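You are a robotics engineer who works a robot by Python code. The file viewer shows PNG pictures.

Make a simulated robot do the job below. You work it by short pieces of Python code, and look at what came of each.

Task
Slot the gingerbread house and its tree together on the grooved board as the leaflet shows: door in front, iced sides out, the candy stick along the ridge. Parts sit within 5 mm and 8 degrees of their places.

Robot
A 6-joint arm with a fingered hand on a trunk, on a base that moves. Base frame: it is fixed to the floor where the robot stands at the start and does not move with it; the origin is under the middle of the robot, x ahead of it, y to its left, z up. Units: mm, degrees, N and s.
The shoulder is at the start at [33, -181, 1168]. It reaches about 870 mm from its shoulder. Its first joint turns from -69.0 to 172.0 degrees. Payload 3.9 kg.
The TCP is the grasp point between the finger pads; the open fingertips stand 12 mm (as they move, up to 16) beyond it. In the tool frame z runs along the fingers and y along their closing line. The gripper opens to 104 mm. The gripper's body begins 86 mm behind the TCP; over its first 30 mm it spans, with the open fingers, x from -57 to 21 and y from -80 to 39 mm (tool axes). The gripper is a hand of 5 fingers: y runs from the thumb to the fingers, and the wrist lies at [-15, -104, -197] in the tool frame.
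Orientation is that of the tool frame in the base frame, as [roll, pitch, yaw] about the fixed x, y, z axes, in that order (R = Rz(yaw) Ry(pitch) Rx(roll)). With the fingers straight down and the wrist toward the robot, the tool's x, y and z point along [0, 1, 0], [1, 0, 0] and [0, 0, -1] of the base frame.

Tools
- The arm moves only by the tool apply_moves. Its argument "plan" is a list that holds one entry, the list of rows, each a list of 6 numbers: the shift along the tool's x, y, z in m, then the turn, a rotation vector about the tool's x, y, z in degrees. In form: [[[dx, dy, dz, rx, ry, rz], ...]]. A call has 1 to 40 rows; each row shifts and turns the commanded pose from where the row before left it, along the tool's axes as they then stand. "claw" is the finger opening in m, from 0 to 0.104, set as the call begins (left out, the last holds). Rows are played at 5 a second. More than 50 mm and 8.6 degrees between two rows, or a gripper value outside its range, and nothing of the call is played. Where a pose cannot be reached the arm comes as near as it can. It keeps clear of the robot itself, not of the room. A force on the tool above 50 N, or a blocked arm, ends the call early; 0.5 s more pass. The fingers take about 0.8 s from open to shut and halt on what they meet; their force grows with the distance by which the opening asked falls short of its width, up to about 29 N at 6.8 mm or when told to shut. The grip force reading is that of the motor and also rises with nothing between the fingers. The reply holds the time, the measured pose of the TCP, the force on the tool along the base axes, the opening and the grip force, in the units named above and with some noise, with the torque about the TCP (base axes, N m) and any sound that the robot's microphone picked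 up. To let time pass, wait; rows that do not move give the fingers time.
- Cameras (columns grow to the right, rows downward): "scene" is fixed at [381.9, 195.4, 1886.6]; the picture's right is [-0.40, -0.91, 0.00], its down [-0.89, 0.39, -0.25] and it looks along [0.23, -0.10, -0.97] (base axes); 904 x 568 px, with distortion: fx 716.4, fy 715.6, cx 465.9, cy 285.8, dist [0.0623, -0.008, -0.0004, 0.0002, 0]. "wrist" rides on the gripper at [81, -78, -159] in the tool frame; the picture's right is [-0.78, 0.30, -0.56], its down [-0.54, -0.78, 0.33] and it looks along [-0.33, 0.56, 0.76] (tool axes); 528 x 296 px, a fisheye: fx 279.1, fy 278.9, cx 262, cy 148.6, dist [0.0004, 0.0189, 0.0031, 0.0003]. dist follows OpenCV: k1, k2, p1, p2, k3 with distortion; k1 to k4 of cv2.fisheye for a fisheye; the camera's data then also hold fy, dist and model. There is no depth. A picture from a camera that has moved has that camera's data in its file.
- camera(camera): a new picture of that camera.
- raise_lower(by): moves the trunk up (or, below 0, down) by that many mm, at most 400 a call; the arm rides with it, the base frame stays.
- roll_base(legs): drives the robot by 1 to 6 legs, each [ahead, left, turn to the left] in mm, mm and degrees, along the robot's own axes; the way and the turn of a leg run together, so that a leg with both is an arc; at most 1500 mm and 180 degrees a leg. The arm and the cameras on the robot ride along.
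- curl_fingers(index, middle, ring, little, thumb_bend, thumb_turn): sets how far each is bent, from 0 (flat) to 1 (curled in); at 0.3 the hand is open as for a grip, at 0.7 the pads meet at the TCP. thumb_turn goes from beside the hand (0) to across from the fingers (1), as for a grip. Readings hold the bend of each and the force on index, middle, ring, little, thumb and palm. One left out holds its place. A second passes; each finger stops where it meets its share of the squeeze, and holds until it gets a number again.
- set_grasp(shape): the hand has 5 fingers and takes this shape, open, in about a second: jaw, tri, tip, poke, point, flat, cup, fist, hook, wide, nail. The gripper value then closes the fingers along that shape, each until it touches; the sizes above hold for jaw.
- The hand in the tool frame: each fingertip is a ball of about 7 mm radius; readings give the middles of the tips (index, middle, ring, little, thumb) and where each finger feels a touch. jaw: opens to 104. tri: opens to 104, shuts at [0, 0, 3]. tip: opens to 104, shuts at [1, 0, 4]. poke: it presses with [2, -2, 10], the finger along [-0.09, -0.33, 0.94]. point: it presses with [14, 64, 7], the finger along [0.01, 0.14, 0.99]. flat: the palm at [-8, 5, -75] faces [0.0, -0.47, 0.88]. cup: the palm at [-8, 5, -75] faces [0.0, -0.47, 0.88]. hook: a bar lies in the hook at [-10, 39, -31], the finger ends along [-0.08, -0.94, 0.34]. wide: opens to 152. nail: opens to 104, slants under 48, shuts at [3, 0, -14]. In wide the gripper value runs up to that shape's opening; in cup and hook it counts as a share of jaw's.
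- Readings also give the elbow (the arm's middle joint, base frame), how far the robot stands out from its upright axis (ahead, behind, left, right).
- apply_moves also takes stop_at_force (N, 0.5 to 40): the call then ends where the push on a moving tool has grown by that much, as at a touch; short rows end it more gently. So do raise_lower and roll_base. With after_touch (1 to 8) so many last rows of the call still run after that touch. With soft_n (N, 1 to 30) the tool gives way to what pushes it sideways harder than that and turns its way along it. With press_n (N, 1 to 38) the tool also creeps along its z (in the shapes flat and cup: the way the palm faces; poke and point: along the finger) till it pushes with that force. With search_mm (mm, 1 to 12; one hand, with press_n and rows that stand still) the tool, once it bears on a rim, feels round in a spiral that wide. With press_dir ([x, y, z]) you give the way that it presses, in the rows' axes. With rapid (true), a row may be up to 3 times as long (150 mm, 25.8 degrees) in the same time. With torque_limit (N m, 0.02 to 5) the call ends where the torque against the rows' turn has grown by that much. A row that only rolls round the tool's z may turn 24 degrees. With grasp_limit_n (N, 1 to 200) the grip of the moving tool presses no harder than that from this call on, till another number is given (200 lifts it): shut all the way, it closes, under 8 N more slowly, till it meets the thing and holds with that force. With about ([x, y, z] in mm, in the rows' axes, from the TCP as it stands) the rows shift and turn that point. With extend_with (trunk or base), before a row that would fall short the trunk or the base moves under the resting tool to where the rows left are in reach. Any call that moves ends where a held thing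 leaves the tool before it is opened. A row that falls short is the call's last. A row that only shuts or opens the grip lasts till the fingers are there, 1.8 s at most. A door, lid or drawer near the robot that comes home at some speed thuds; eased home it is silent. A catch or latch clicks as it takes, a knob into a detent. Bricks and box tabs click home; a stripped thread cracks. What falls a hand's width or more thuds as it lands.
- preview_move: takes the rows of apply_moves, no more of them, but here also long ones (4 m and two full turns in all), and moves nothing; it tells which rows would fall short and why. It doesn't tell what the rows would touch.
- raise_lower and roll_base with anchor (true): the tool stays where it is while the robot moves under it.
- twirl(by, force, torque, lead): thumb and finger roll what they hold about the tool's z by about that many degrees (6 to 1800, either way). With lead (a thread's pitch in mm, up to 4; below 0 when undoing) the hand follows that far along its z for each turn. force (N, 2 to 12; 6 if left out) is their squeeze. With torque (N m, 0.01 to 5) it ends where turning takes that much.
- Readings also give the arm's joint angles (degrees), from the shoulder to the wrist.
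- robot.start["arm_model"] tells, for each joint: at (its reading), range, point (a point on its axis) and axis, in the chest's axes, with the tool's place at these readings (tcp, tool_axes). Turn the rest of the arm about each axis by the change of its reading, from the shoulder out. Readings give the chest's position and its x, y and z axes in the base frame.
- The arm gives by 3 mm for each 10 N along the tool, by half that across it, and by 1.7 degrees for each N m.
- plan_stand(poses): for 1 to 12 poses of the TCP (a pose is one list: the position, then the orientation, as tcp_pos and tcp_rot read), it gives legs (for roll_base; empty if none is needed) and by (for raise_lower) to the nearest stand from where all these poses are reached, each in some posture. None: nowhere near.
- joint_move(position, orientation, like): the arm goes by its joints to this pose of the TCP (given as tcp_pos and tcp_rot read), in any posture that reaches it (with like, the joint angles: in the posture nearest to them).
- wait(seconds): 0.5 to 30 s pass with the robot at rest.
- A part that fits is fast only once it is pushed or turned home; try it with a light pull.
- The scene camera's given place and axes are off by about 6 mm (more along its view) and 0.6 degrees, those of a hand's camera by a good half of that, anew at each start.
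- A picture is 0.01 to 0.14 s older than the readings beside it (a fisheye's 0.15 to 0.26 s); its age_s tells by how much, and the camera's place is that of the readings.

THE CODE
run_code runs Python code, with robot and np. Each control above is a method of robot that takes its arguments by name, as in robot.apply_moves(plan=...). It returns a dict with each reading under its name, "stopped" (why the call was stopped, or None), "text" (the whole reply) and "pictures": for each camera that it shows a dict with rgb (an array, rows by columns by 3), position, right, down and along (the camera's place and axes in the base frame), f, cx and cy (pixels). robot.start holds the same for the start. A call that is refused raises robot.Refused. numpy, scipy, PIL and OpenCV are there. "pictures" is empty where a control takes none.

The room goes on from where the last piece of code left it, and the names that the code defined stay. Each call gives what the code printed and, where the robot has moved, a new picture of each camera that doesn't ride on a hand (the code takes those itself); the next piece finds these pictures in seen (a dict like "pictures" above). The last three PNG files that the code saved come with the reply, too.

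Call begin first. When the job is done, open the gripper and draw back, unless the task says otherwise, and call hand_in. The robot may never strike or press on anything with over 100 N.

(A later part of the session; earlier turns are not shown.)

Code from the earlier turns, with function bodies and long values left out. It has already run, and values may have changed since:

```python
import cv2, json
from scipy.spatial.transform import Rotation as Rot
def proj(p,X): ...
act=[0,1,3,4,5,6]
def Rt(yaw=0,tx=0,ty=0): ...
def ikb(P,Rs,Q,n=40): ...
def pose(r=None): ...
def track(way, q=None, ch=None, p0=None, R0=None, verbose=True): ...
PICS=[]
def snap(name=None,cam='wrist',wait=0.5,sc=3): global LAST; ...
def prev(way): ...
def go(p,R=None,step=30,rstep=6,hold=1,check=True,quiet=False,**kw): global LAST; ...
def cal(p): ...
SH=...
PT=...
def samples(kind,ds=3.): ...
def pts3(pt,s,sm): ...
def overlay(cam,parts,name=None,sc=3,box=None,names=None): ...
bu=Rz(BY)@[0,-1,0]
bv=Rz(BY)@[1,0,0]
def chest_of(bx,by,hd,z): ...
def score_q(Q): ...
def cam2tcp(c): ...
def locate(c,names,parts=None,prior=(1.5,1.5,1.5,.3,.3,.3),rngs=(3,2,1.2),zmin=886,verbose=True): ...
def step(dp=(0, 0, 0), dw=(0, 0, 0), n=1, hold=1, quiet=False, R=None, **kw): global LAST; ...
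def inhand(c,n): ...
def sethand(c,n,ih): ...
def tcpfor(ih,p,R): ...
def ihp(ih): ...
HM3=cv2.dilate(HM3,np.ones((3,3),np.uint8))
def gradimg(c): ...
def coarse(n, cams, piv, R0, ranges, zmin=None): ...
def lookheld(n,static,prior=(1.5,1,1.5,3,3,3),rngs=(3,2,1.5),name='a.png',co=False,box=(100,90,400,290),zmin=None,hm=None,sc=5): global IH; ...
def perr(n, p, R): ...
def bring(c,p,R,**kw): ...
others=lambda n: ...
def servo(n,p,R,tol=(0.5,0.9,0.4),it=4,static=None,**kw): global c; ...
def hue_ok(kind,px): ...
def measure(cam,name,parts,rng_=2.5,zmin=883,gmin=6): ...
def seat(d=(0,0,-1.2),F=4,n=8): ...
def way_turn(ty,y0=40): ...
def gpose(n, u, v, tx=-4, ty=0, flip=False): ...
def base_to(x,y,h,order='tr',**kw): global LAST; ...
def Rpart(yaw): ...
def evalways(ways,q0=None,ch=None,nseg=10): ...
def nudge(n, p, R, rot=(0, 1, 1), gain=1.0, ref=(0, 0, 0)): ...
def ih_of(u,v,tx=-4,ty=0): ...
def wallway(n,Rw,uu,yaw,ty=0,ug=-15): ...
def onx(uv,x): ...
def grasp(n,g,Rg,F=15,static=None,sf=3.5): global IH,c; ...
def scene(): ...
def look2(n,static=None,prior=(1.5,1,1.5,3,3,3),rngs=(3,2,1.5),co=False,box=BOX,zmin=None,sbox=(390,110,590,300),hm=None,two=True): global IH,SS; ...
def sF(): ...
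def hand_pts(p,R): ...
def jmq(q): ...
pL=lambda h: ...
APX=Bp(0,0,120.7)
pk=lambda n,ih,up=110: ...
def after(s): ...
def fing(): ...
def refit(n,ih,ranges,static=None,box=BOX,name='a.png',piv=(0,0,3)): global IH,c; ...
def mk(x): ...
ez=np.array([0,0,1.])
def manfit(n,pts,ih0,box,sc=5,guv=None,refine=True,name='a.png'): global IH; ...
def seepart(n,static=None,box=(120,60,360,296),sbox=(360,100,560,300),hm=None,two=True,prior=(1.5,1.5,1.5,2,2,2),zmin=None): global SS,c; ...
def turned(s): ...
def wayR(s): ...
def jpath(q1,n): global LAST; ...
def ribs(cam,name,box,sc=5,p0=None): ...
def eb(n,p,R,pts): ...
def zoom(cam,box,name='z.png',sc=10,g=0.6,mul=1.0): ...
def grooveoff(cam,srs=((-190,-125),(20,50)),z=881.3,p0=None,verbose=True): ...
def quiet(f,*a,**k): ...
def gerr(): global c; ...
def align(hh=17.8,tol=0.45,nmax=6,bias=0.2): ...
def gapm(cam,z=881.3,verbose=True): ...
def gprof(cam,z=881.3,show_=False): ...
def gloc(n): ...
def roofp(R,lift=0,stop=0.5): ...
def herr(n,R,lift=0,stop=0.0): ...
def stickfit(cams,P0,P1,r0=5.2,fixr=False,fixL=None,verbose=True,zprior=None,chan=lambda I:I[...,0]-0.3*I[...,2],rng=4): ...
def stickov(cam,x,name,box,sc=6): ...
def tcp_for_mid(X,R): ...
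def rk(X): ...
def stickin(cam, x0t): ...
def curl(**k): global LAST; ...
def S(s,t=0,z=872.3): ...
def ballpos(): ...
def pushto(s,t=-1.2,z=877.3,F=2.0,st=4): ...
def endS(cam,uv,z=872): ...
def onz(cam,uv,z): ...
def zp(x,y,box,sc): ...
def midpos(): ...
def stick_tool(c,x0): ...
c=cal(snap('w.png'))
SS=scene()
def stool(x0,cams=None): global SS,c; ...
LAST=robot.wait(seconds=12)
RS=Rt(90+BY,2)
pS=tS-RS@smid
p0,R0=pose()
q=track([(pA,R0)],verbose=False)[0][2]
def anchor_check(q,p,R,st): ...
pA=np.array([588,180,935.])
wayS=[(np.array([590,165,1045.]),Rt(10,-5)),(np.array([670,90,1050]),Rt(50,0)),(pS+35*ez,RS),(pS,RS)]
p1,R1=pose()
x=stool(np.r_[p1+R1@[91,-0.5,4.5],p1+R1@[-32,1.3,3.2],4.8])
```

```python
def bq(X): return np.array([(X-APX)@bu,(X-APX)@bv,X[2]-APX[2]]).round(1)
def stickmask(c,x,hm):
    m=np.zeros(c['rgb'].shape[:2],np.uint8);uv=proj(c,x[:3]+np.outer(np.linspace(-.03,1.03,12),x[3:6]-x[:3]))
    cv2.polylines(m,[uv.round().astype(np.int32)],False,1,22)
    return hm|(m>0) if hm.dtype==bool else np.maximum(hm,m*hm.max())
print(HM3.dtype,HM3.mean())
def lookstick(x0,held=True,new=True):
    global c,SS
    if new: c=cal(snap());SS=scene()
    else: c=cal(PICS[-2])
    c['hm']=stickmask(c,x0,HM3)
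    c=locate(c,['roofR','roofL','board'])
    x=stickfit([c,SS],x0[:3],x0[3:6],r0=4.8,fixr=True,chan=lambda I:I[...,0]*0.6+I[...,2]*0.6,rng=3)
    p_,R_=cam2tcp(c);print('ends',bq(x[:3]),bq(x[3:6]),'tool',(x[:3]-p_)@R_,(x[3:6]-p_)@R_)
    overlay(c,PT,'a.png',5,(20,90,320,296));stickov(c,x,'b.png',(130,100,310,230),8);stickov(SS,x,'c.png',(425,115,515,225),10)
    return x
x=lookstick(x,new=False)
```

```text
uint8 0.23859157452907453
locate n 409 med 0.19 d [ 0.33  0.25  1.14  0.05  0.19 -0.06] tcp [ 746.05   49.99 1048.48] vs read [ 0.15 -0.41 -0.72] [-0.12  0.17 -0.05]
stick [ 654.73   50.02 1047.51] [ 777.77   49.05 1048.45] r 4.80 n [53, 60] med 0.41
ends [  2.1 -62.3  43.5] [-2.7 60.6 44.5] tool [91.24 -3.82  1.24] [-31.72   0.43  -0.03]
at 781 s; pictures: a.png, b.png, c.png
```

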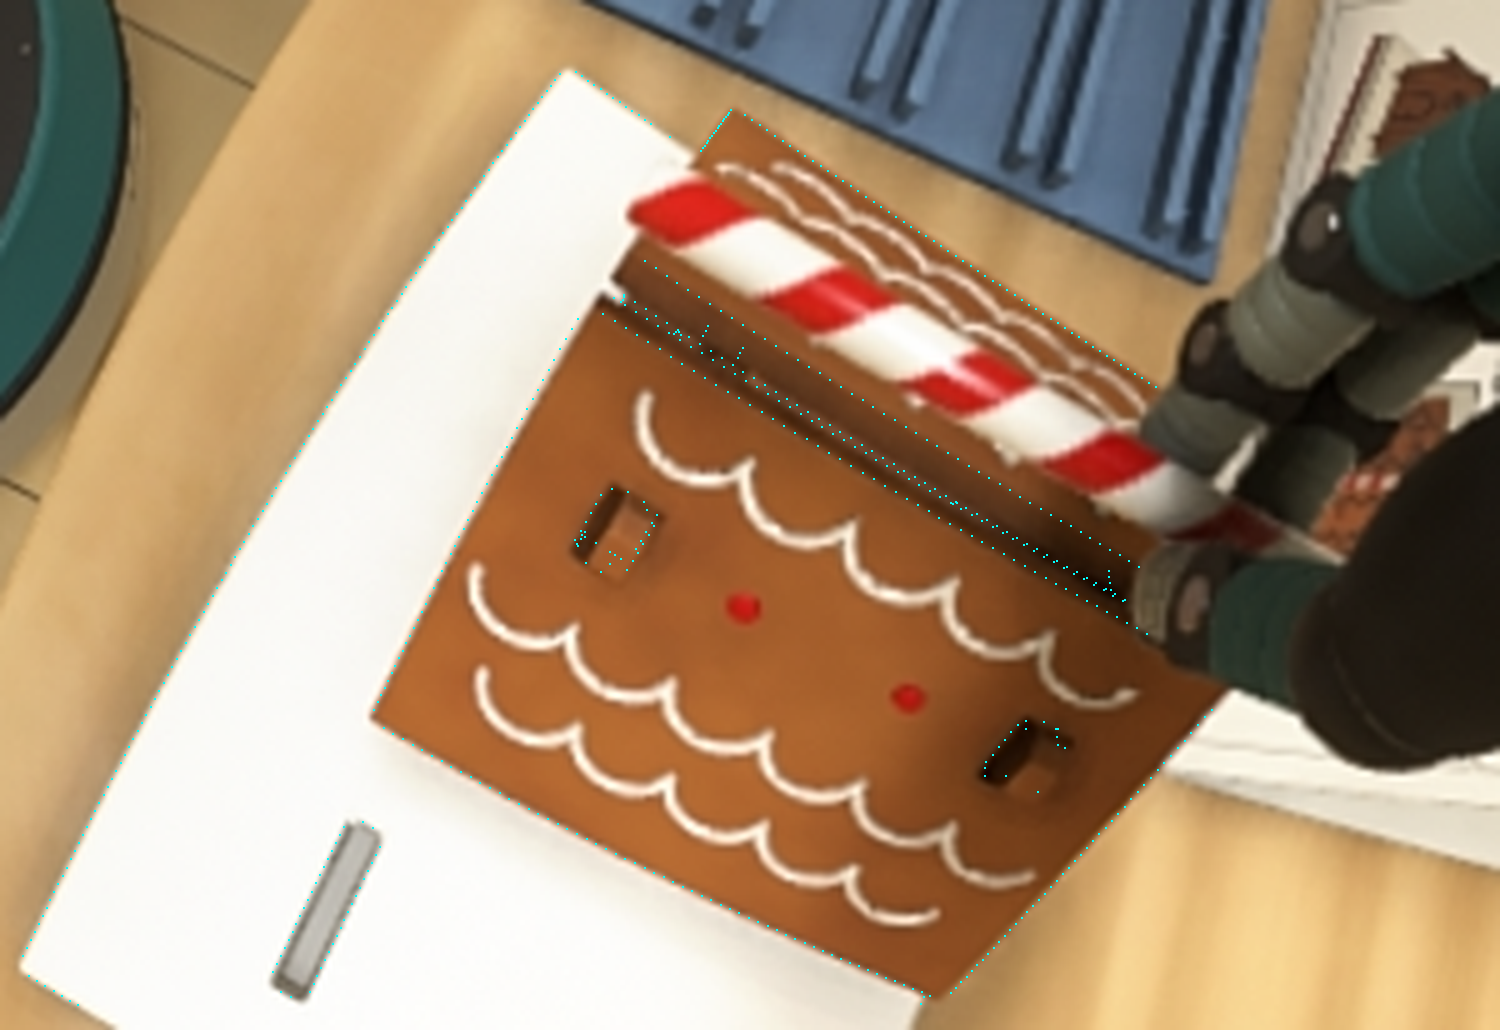

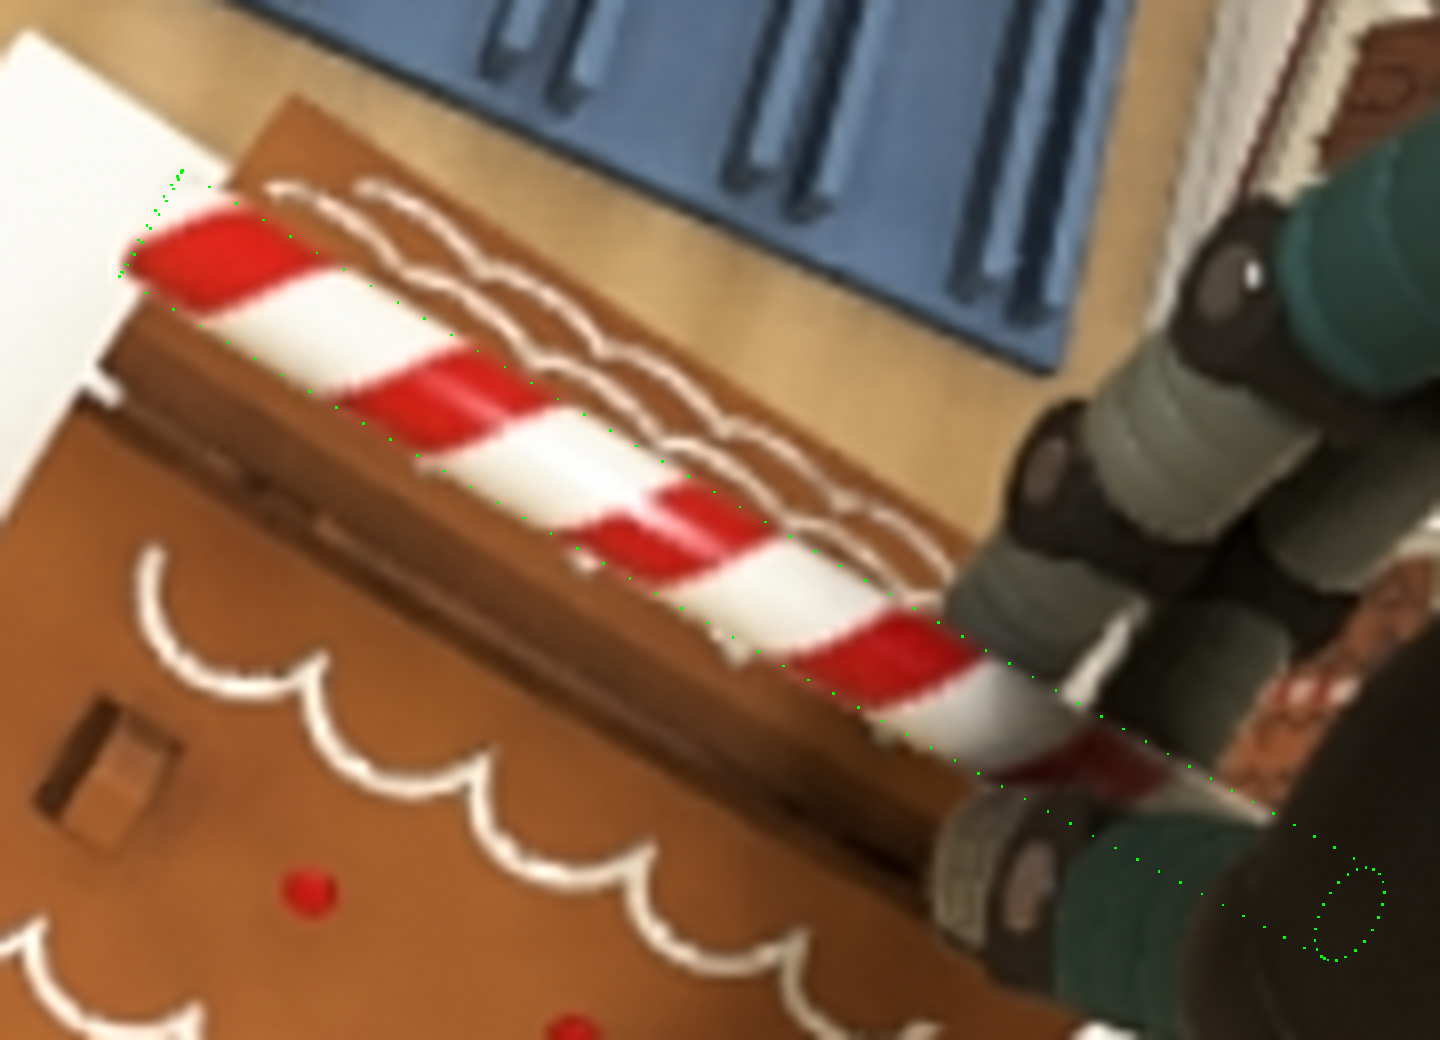

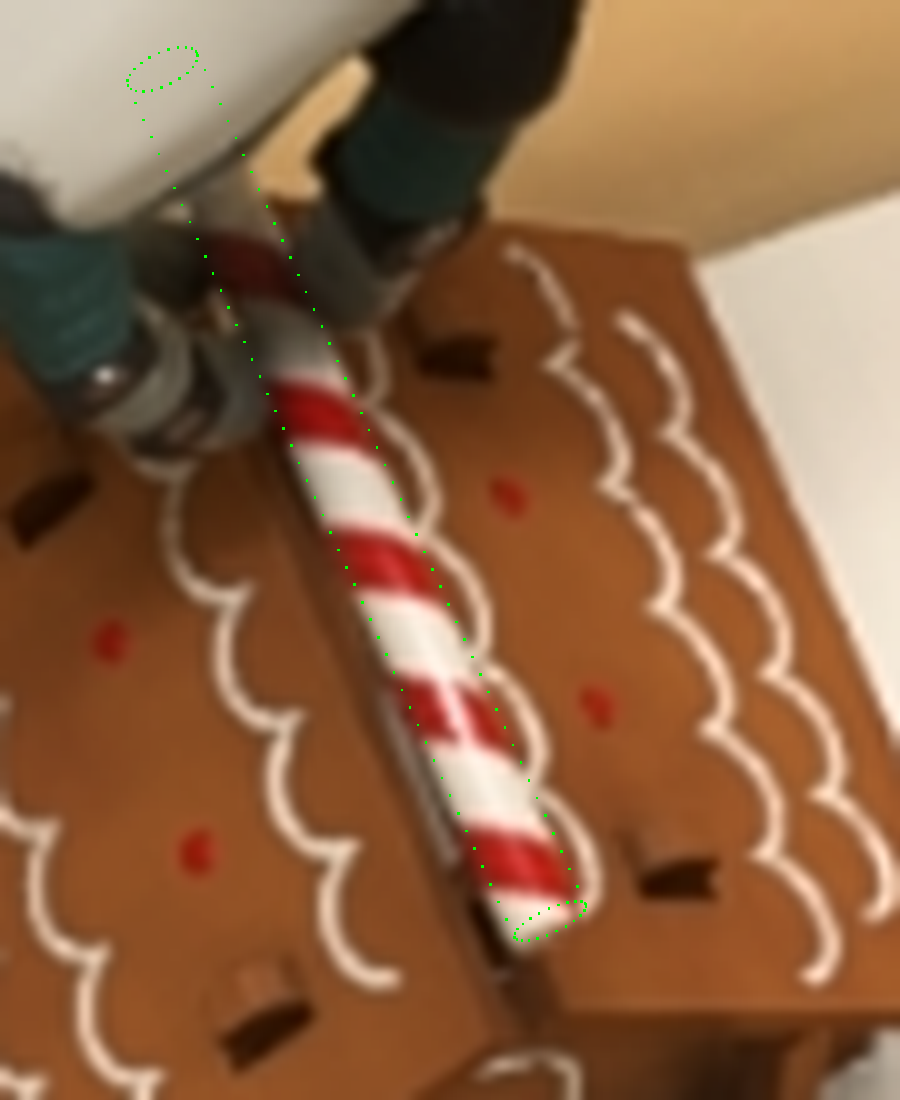

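```python
print(PT['roofL'],SH['roof'])
def corners(n):
    sm=samples(PT[n]['kind'],1.);X=pts3(PT[n],SH[PT[n]['kind']],sm)[0];return np.array([[(a-APX)@bu,(a-APX)@bv,a[2]-APX[2]] for a in X])
for n in ('roofL','roofR'):
    Q=corners(n);T=Q[Q[:,2]>-6]
    for v in (-58,58):
        t=T[np.abs(T[:,1]-v)<0.7];print(n,v,t.round(1).tolist())
    print(n,'v range',T[:,1].min().round(1),T[:,1].max().round(1))
```

```text
{'kind': 'roof', 'p': array([719.91, 120.79, 936.86]), 'R': array([[-1.  , -0.02,  0.03],
       [ 0.04, -0.71,  0.71],
       [ 0.01,  0.71,  0.71]])} {'W': np.float64(123.22096500412633), 'H': np.float64(96.31164600176258), 'sc': np.float64(39.83854925476154), 'sw': np.float64(9.76793011573933), 'h0': np.float64(55.88455901828115), 'h1': np.float64(71.90551720395837), 't': np.float64(6.676415713199038)}
roofL -58 [[-5.6, -58.7, 3.9], [-0.9, -58.7, -0.9], [-5.6, -57.7, 3.8], [-0.9, -57.7, -0.9]]
roofL 58 [[-6.4, 57.5, 3.1], [-1.7, 57.5, -1.6], [-6.4, 58.5, 3.1], [-1.7, 58.5, -1.6]]
roofL v range -61.3 62.0
roofR -58 [[5.2, -57.7, 4.1], [0.5, -57.7, -0.6]]
roofR 58 [[4.0, 58.5, 5.2], [-0.7, 58.5, 0.5], [4.0, 57.5, 5.2], [-0.7, 57.5, 0.5]]
roofR v range -62.2 61.2
at 781 s; pictures: none, as the robot has not moved
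```

```python
TF=APX-0.3*bu-61.7*bv+5.4*ez;TB=APX-2.3*bu+61.3*bv+5.75*ez
def stickmove(x,h,gain=1.,rot=True,n=6,**kw):
    p_,R_=cam2tcp(c)
    d0=x[3:6]-x[:3];d0/=np.linalg.norm(d0);d1=(TB-TF)/np.linalg.norm(TB-TF)
    w_=np.degrees(np.cross(d0,d1))*gain*rot;Rw=Rot.from_rotvec(np.radians(w_)).as_matrix()
    m=(x[:3]+x[3:6])/2;dp=(TF+TB)/2+h*ez-(p_+Rw@(m-p_))
    print('dp',dp,'dw',w_)
    step(dp,w_,n=n,**kw)
    return np.r_[p_+dp+Rw@(x[:3]-p_),p_+dp+Rw@(x[3:6]-p_),4.8]
xx=x.copy();xx[:3]+=-1.5*ez-0.7*bu;xx[3:6]+=-2*ez+0.7*bu
x1=stickmove(xx,10,stop_at_force=2)
x=lookstick(x1);fing()
```

```text
dp [  0.69   0.63 -26.72] dw [ 0.    0.04 -0.63]
{'stopped': None, 'tcp_pos': [746.7, 50.3, 1022.3], 'tcp_rot': [-177.6, 0.0, 177.0], 'contact_force': [0.1, 0.3, 0.1], 'mean force': None, 'gripper_width': 3.6, 'grip_force': 6.4}
locate n 317 med 0.2 d [ 1.31 -0.17  0.95  0.06  0.3  -0.1 ] tcp [ 746.82   50.26 1021.9 ] vs read [ 0.22 -0.04 -0.4 ] [-0.11  0.27 -0.  ]
stick [ 655.44   51.68 1021.26] [ 778.39   48.39 1022.94] r 4.81 n [60, 60] med 0.39
ends [  0.4 -61.7  17.3] [-2.  61.3 19. ] tool [91.32 -3.32  1.21] [-31.62  -0.27  -1.18]
[[8.9, 9.6, 4.3], [-8.6, 10.1, 4.1], [-24.4, -4.0, -65.4], [-37.1, -6.6, -70.8], [-0.5, -9.9, 2.7]] [3.6, 2.5, 0.0, 0.1, 6.1, 0.0] [[8.7, 5.2, 3.6], [-9.2, 5.2, 3.4], None, None, [0.9, -5.2, 1.7]] 5.9
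at 783 s; pictures: scene, a.png, b.png, c.png
```

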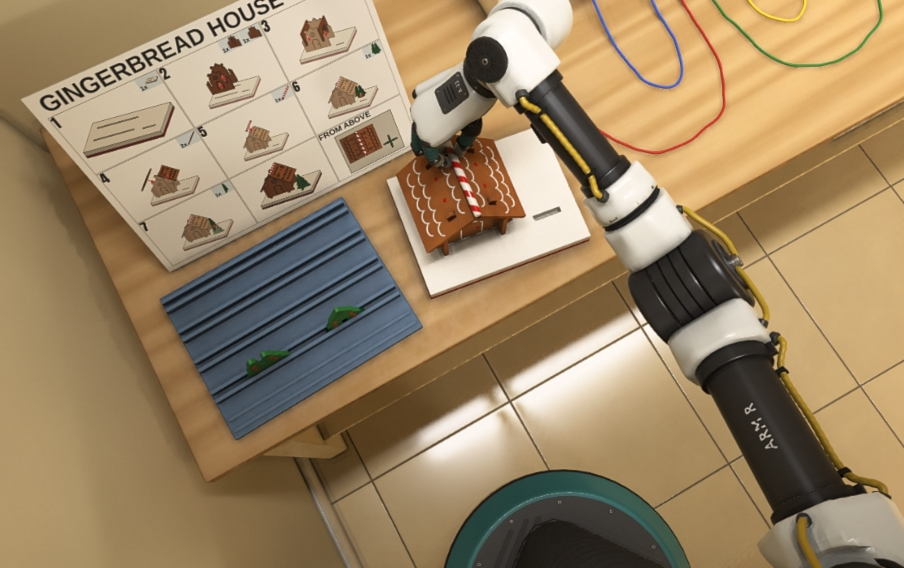

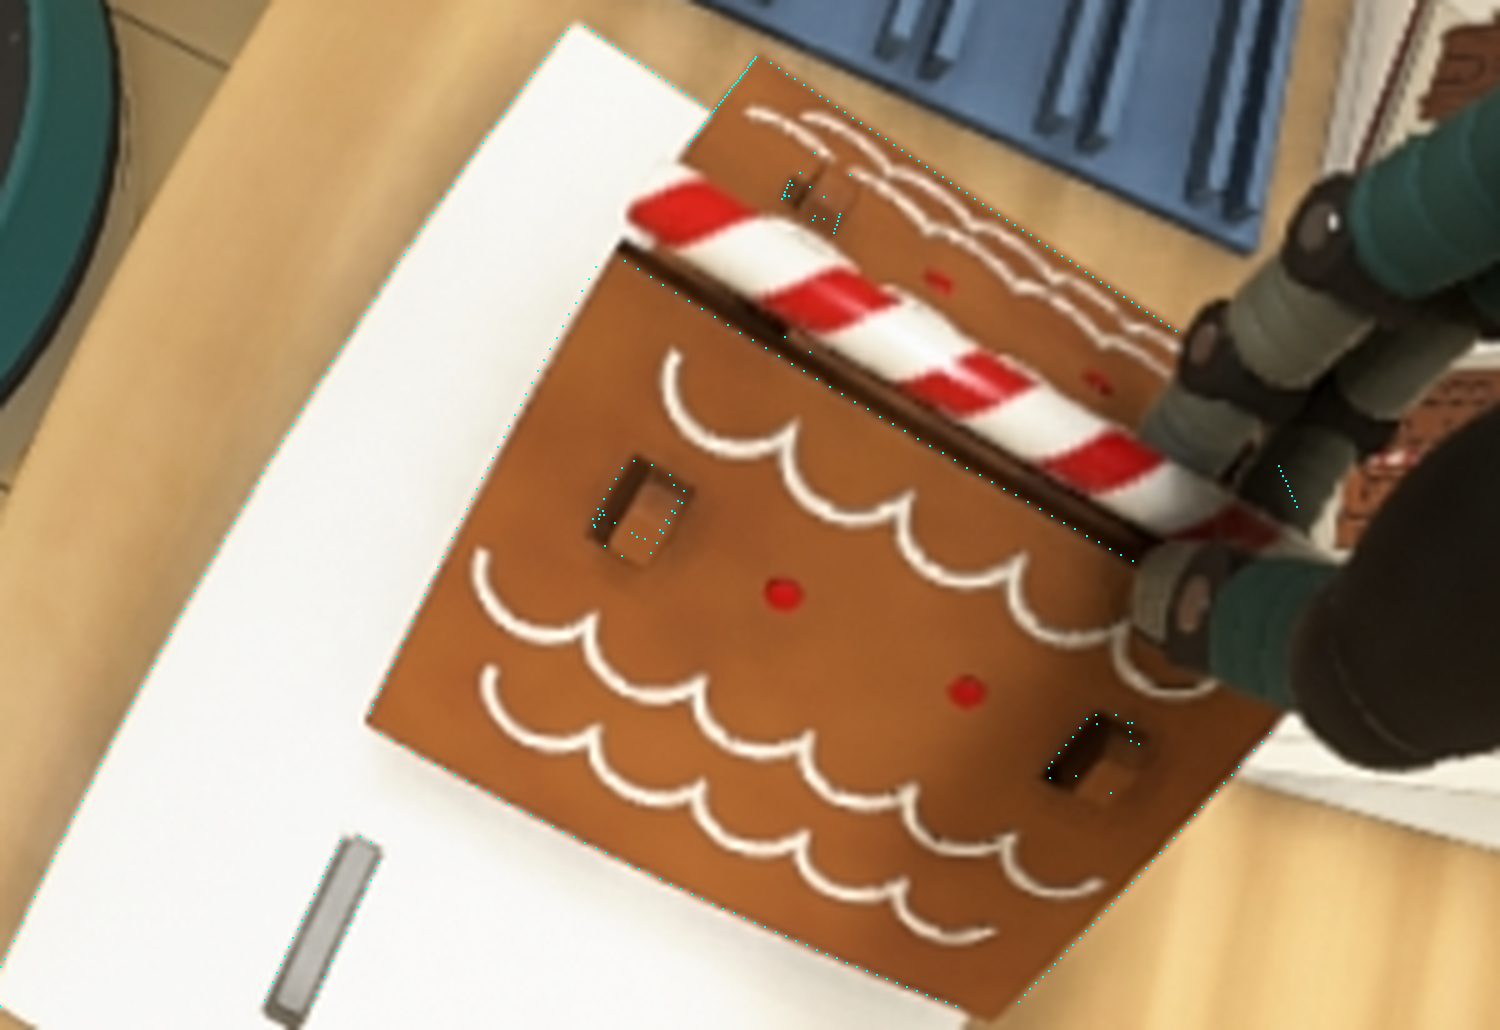

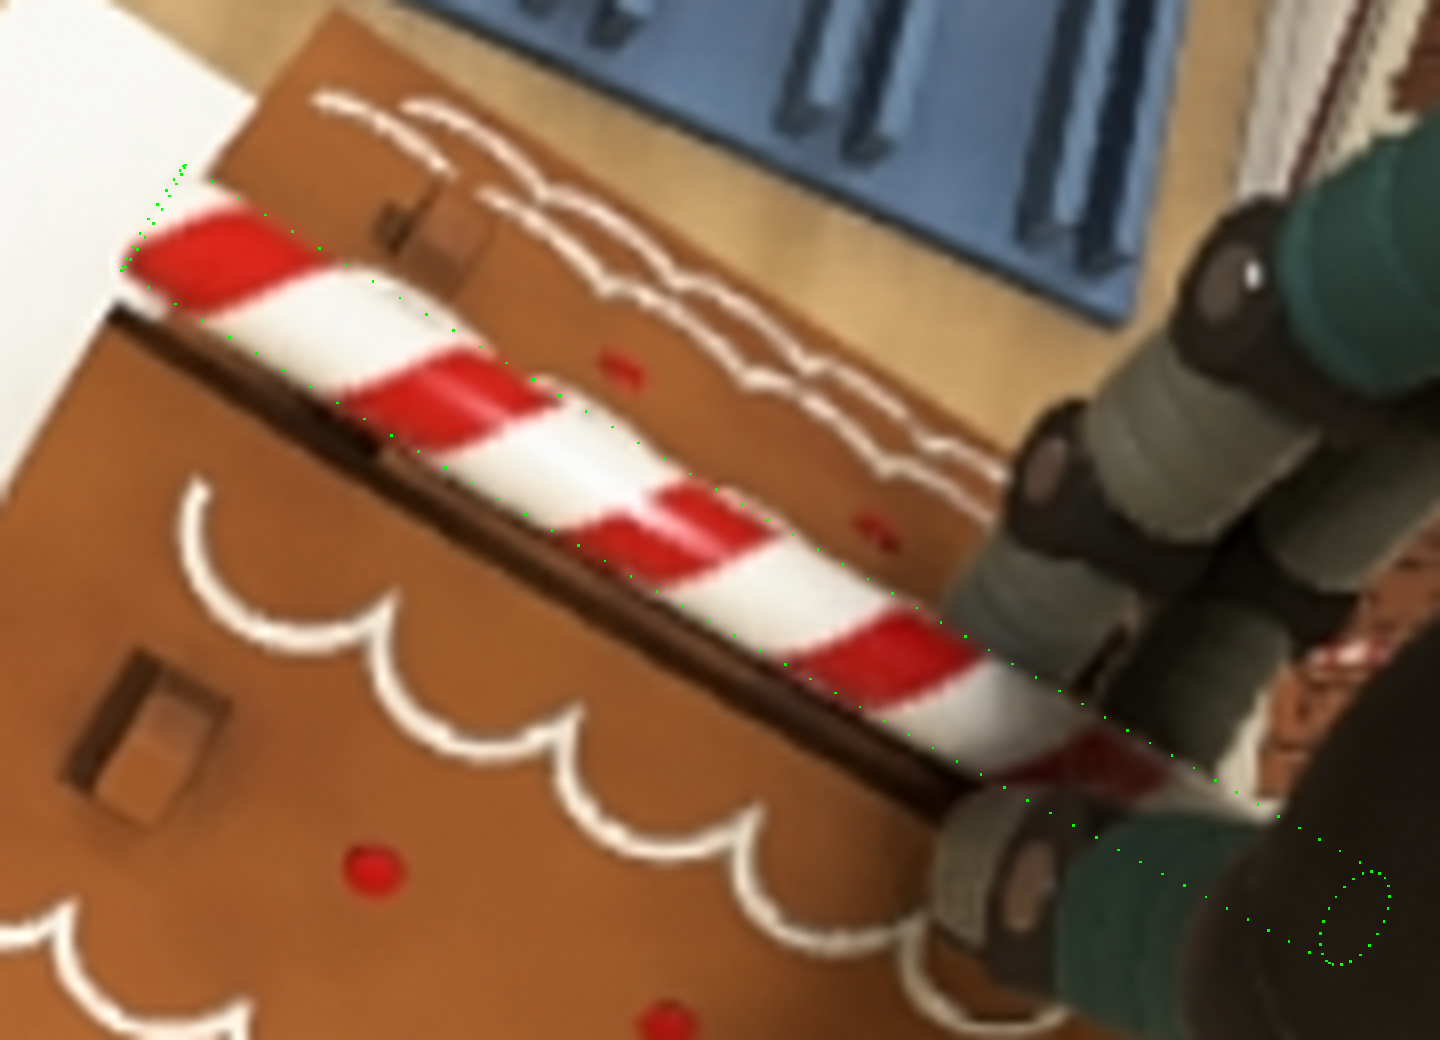

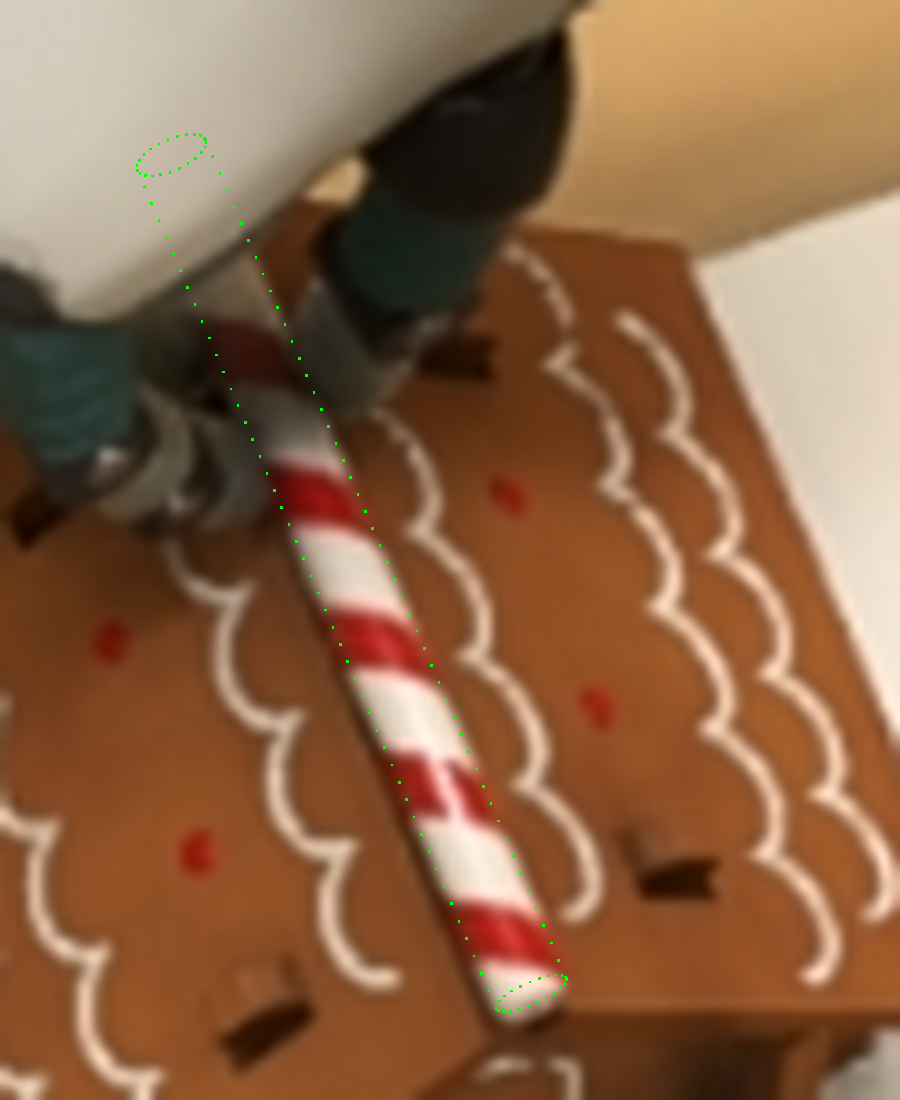

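```python
p_b,_=pose()
step(np.array([0,0,-6.])+0.5*bv-0.4*bu,n=6,stop_at_force=1.0)
r=step((0,0,-7),n=14,stop_at_force=1.0)
p_a,_=pose()
LAST=robot.wait(seconds=0.6);print(LAST['mean force'],p_a-p_b);fing()
x=lookstick(x+np.r_[p_a-p_b,p_a-p_b,0])
```

```text
{'stopped': "stopped in row 7: the force on the tool changed by as much as was asked; the commanded pose now lies on the row's line, as far along as the tool got", 'tcp_pos': [746.4, 49.7, 1017.5], 'tcp_rot': [-177.6, 0.0, 177.0], 'contact_force': [-0.6, 0.6, 0.3], 'mean force': None, 'gripper_width': 3.9, 'grip_force': 6.0}
{'stopped': "stopped in row 3: the force on the tool changed by as much as was asked; the commanded pose now lies on the row's line, as far along as the tool got", 'tcp_pos': [746.3, 49.6, 1017.5], 'tcp_rot': [-177.6, 0.0, 177.0], 'contact_force': [-0.1, 1.2, 0.4], 'mean force': None, 'gripper_width': 3.9, 'grip_force': 6.2}
[0.51, 0.47, 0.28] [-0.3 -0.7 -4.8]
[[8.9, 9.6, 4.3], [-8.6, 10.1, 4.1], [-24.4, -4.0, -65.4], [-37.1, -6.6, -70.8], [-0.5, -9.9, 2.7]] [3.5, 2.9, 0.1, 0.1, 6.2, 0.1] [[9.0, 4.8, 3.0], [-8.3, 5.0, 4.2], None, None, [0.7, -5.2, 2.7]] 6.1
locate n 300 med 0.17 d [ 1.19  0.14  1.73 -0.02  0.39 -0.2 ] tcp [ 747.64   50.71 1017.06] vs read [ 1.04  0.61 -0.34] [-0.09  0.41 -0.02]
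stick [ 655.19   51.92 1015.13] [ 778.14   49.29 1017.43] r 4.80 n [58, 63] med 0.37
ends [  0.1 -61.9  11.2] [-2.9 61.  13.5] tool [92.37 -3.55  2.74] [-30.53   0.16  -0.59]
at 788 s; pictures: scene, a.png, b.png, c.png
```

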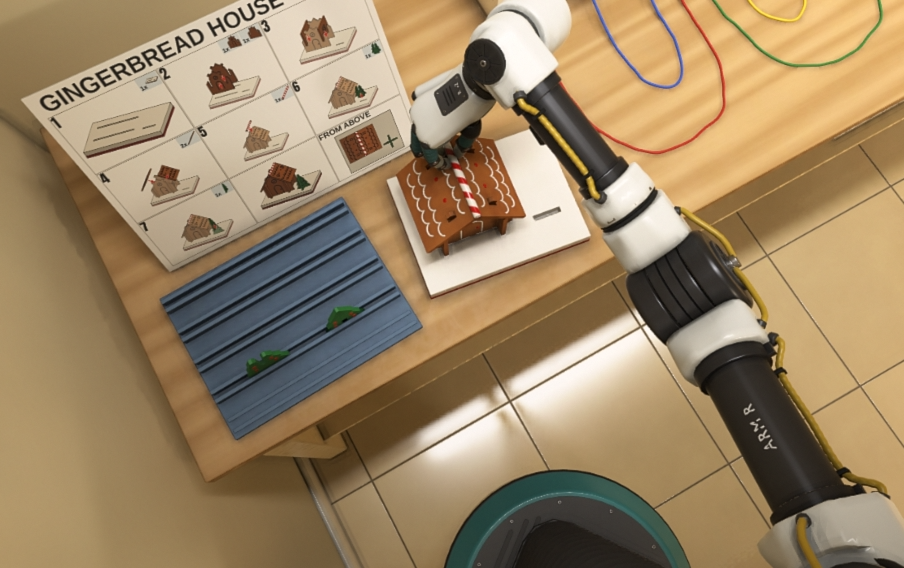

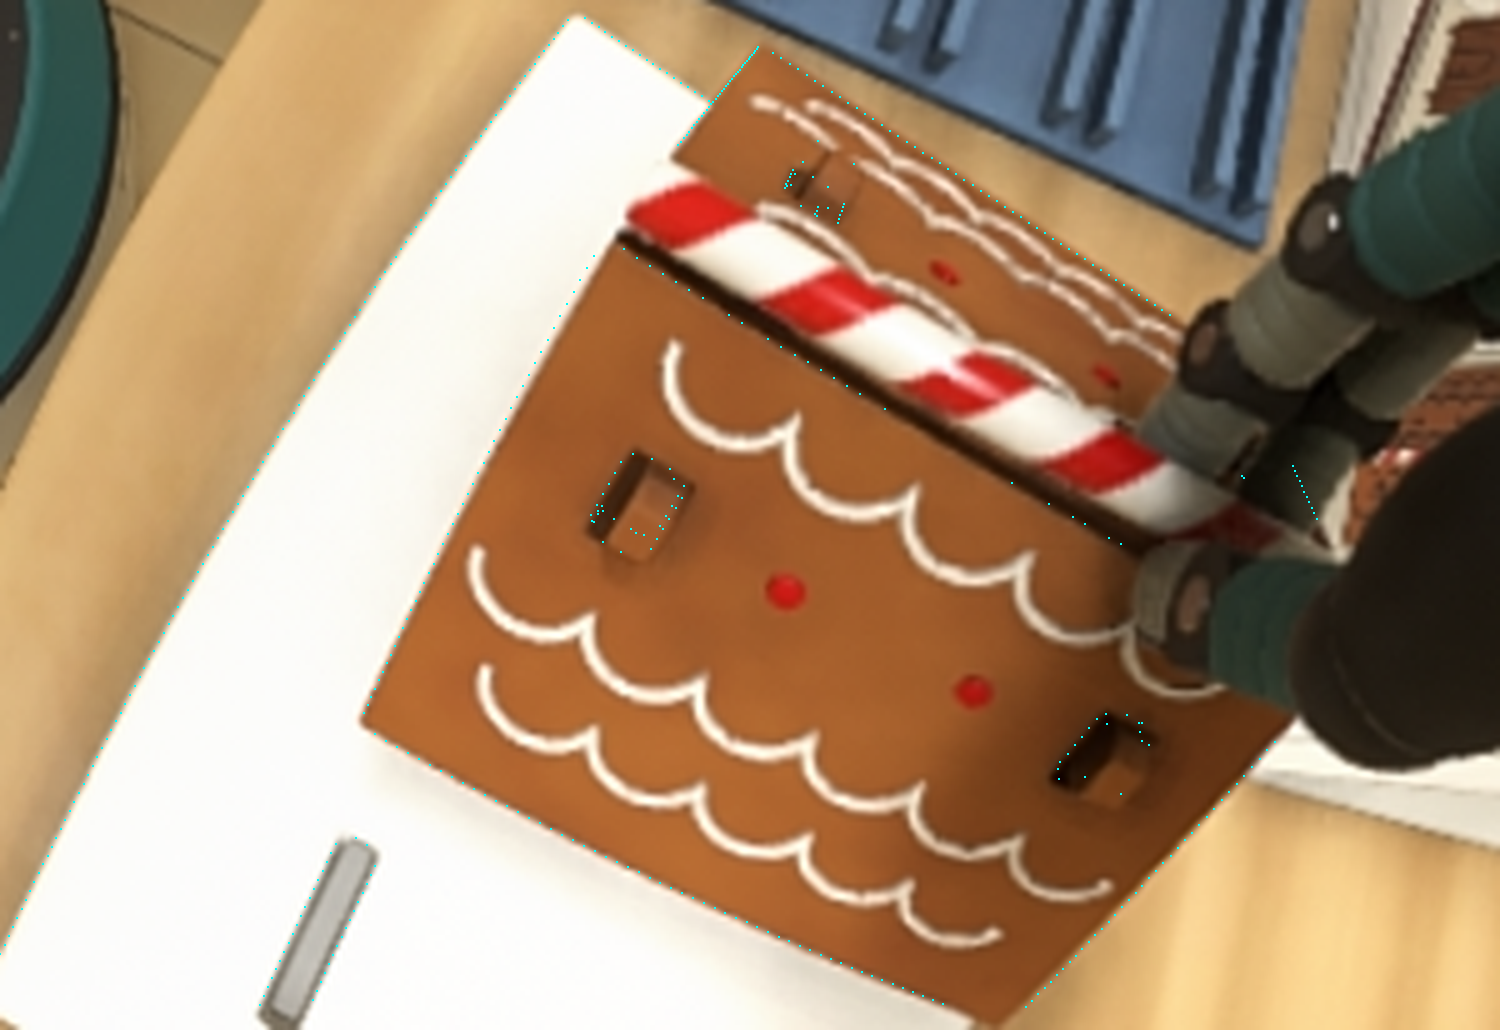

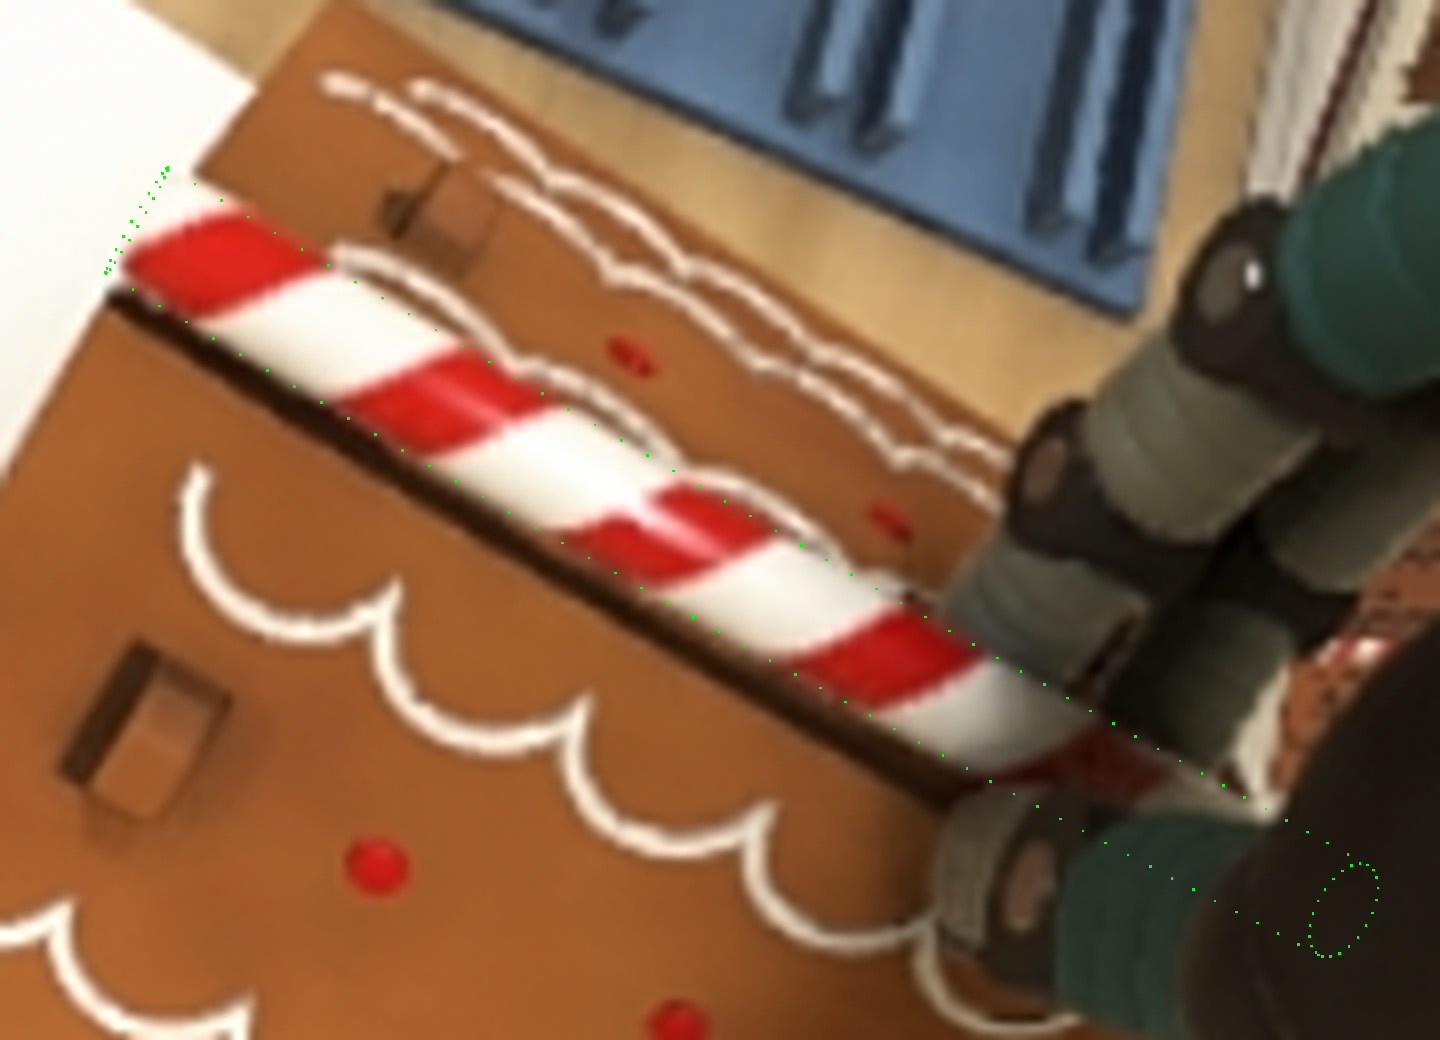

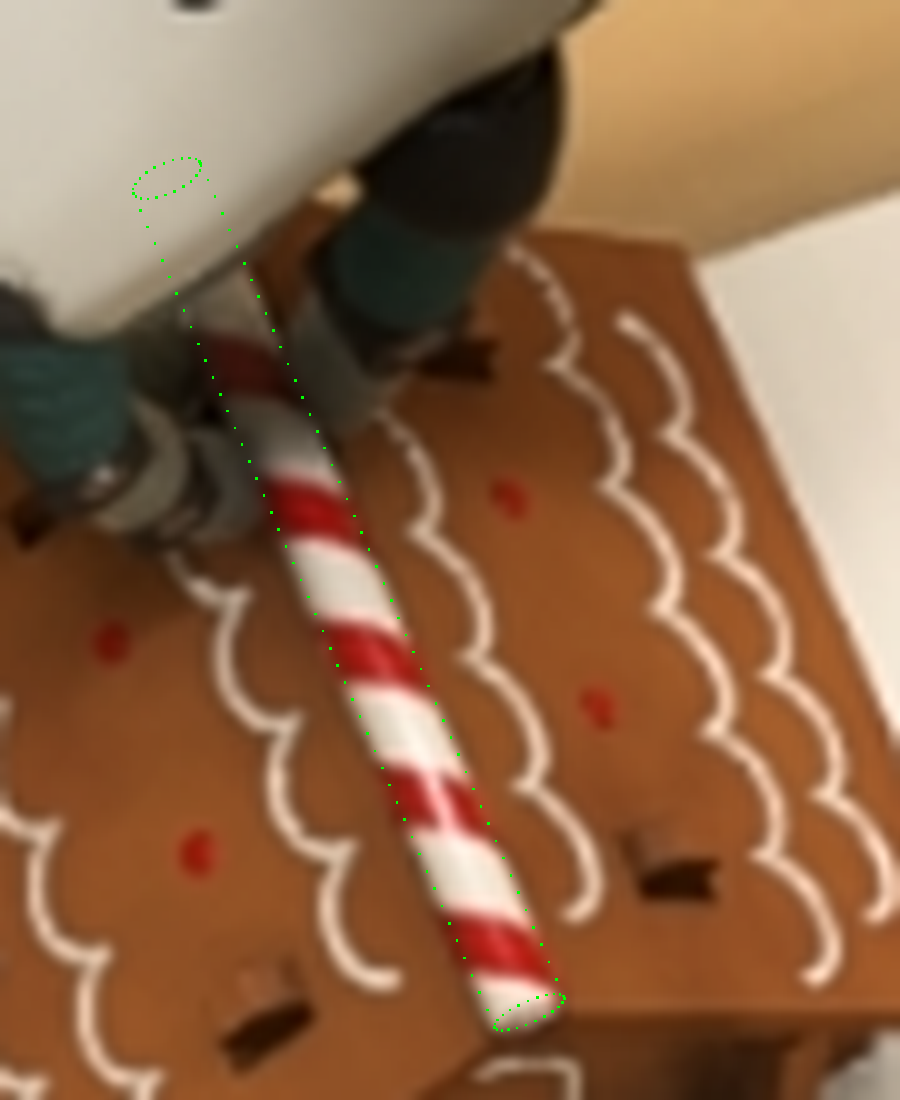

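```python
def mf(t=1.5):
    global LAST
    LAST=robot.wait(seconds=t);print(LAST['tcp_pos'],'F',LAST['mean force'],LAST['finger forces'],LAST.get('touch'));return np.array(LAST['mean force'])
f0=mf(2)
for i in range(5):
    step((0,0,-1.0),n=1,quiet=True);f=mf()
    if f[2]>1.0: break
```

```text
[745.9, 49.5, 1018.5] F [-0.06, -0.34, 0.22] [3.4, 2.5, 0.0, 0.0, 6.1, 0.0] [[9.2, 4.7, 3.2], [-9.2, 4.8, 3.3], None, None, [0.8, -5.5, 2.4]]
[745.9, 49.4, 1018.5] F [-0.19, -0.33, 0.19] [3.4, 2.7, 0.0, 0.0, 6.2, 0.1] [[8.8, 4.4, 3.0], [-8.7, 4.9, 2.5], None, None, [0.7, -5.4, 2.8]]
[747.5, 50.2, 1016.1] F [-0.03, 0.43, 2.18] [3.4, 4.3, 0.0, 0.1, 6.8, 0.0] [[9.6, 5.2, 3.3], [-6.7, 6.1, 6.2], None, None, [1.0, -5.2, 3.1]]
at 794 s; pictures: scene
```

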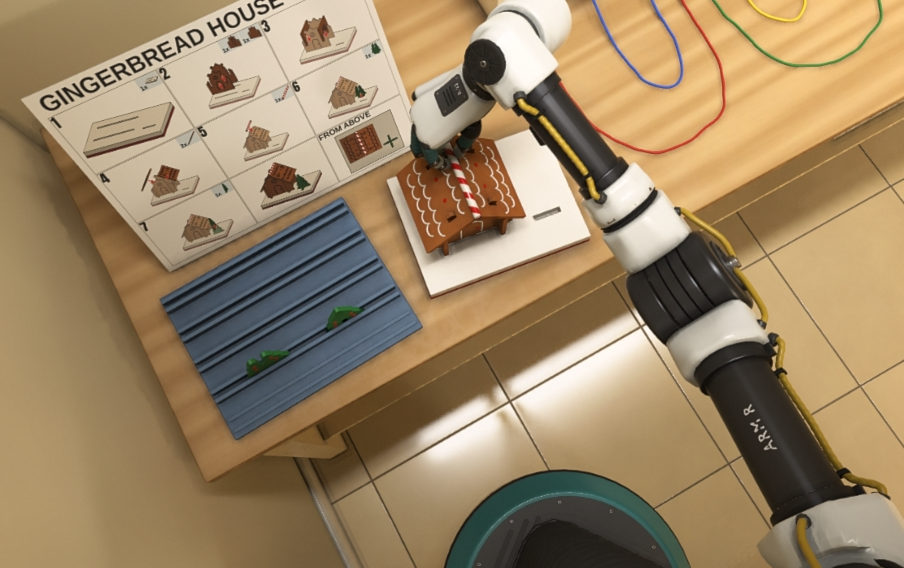

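```python
x=lookstick(x+np.r_[0,0,-1.5,0,0,-1.5,0]);fing()
```

```text
locate n 309 med 0.18 d [ 1.94  0.09  1.19 -0.08  0.45 -0.18] tcp [ 747.69   50.89 1016.41] vs read [0.19 0.69 0.31] [-0.07  0.49  0.01]
stick [ 655.17   51.84 1014.61] [ 778.12   49.41 1017.07] r 4.80 n [56, 64] med 0.21
ends [  0.2 -62.   10.7] [-3.1 61.  13.1] tool [92.43 -3.76  2.75] [-30.46   0.08  -0.92]
[[8.9, 9.6, 4.3], [-8.6, 10.1, 4.1], [-24.4, -4.0, -65.4], [-37.1, -6.6, -70.8], [-0.8, -10.2, 2.8]] [3.4, 4.3, 0.0, 0.0, 6.8, 0.1] [[9.0, 5.4, 3.6], [-6.8, 6.2, 5.7], None, None, [0.7, -4.4, 3.1]] 5.9
at 794 s; pictures: scene, a.png, b.png, c.png
```

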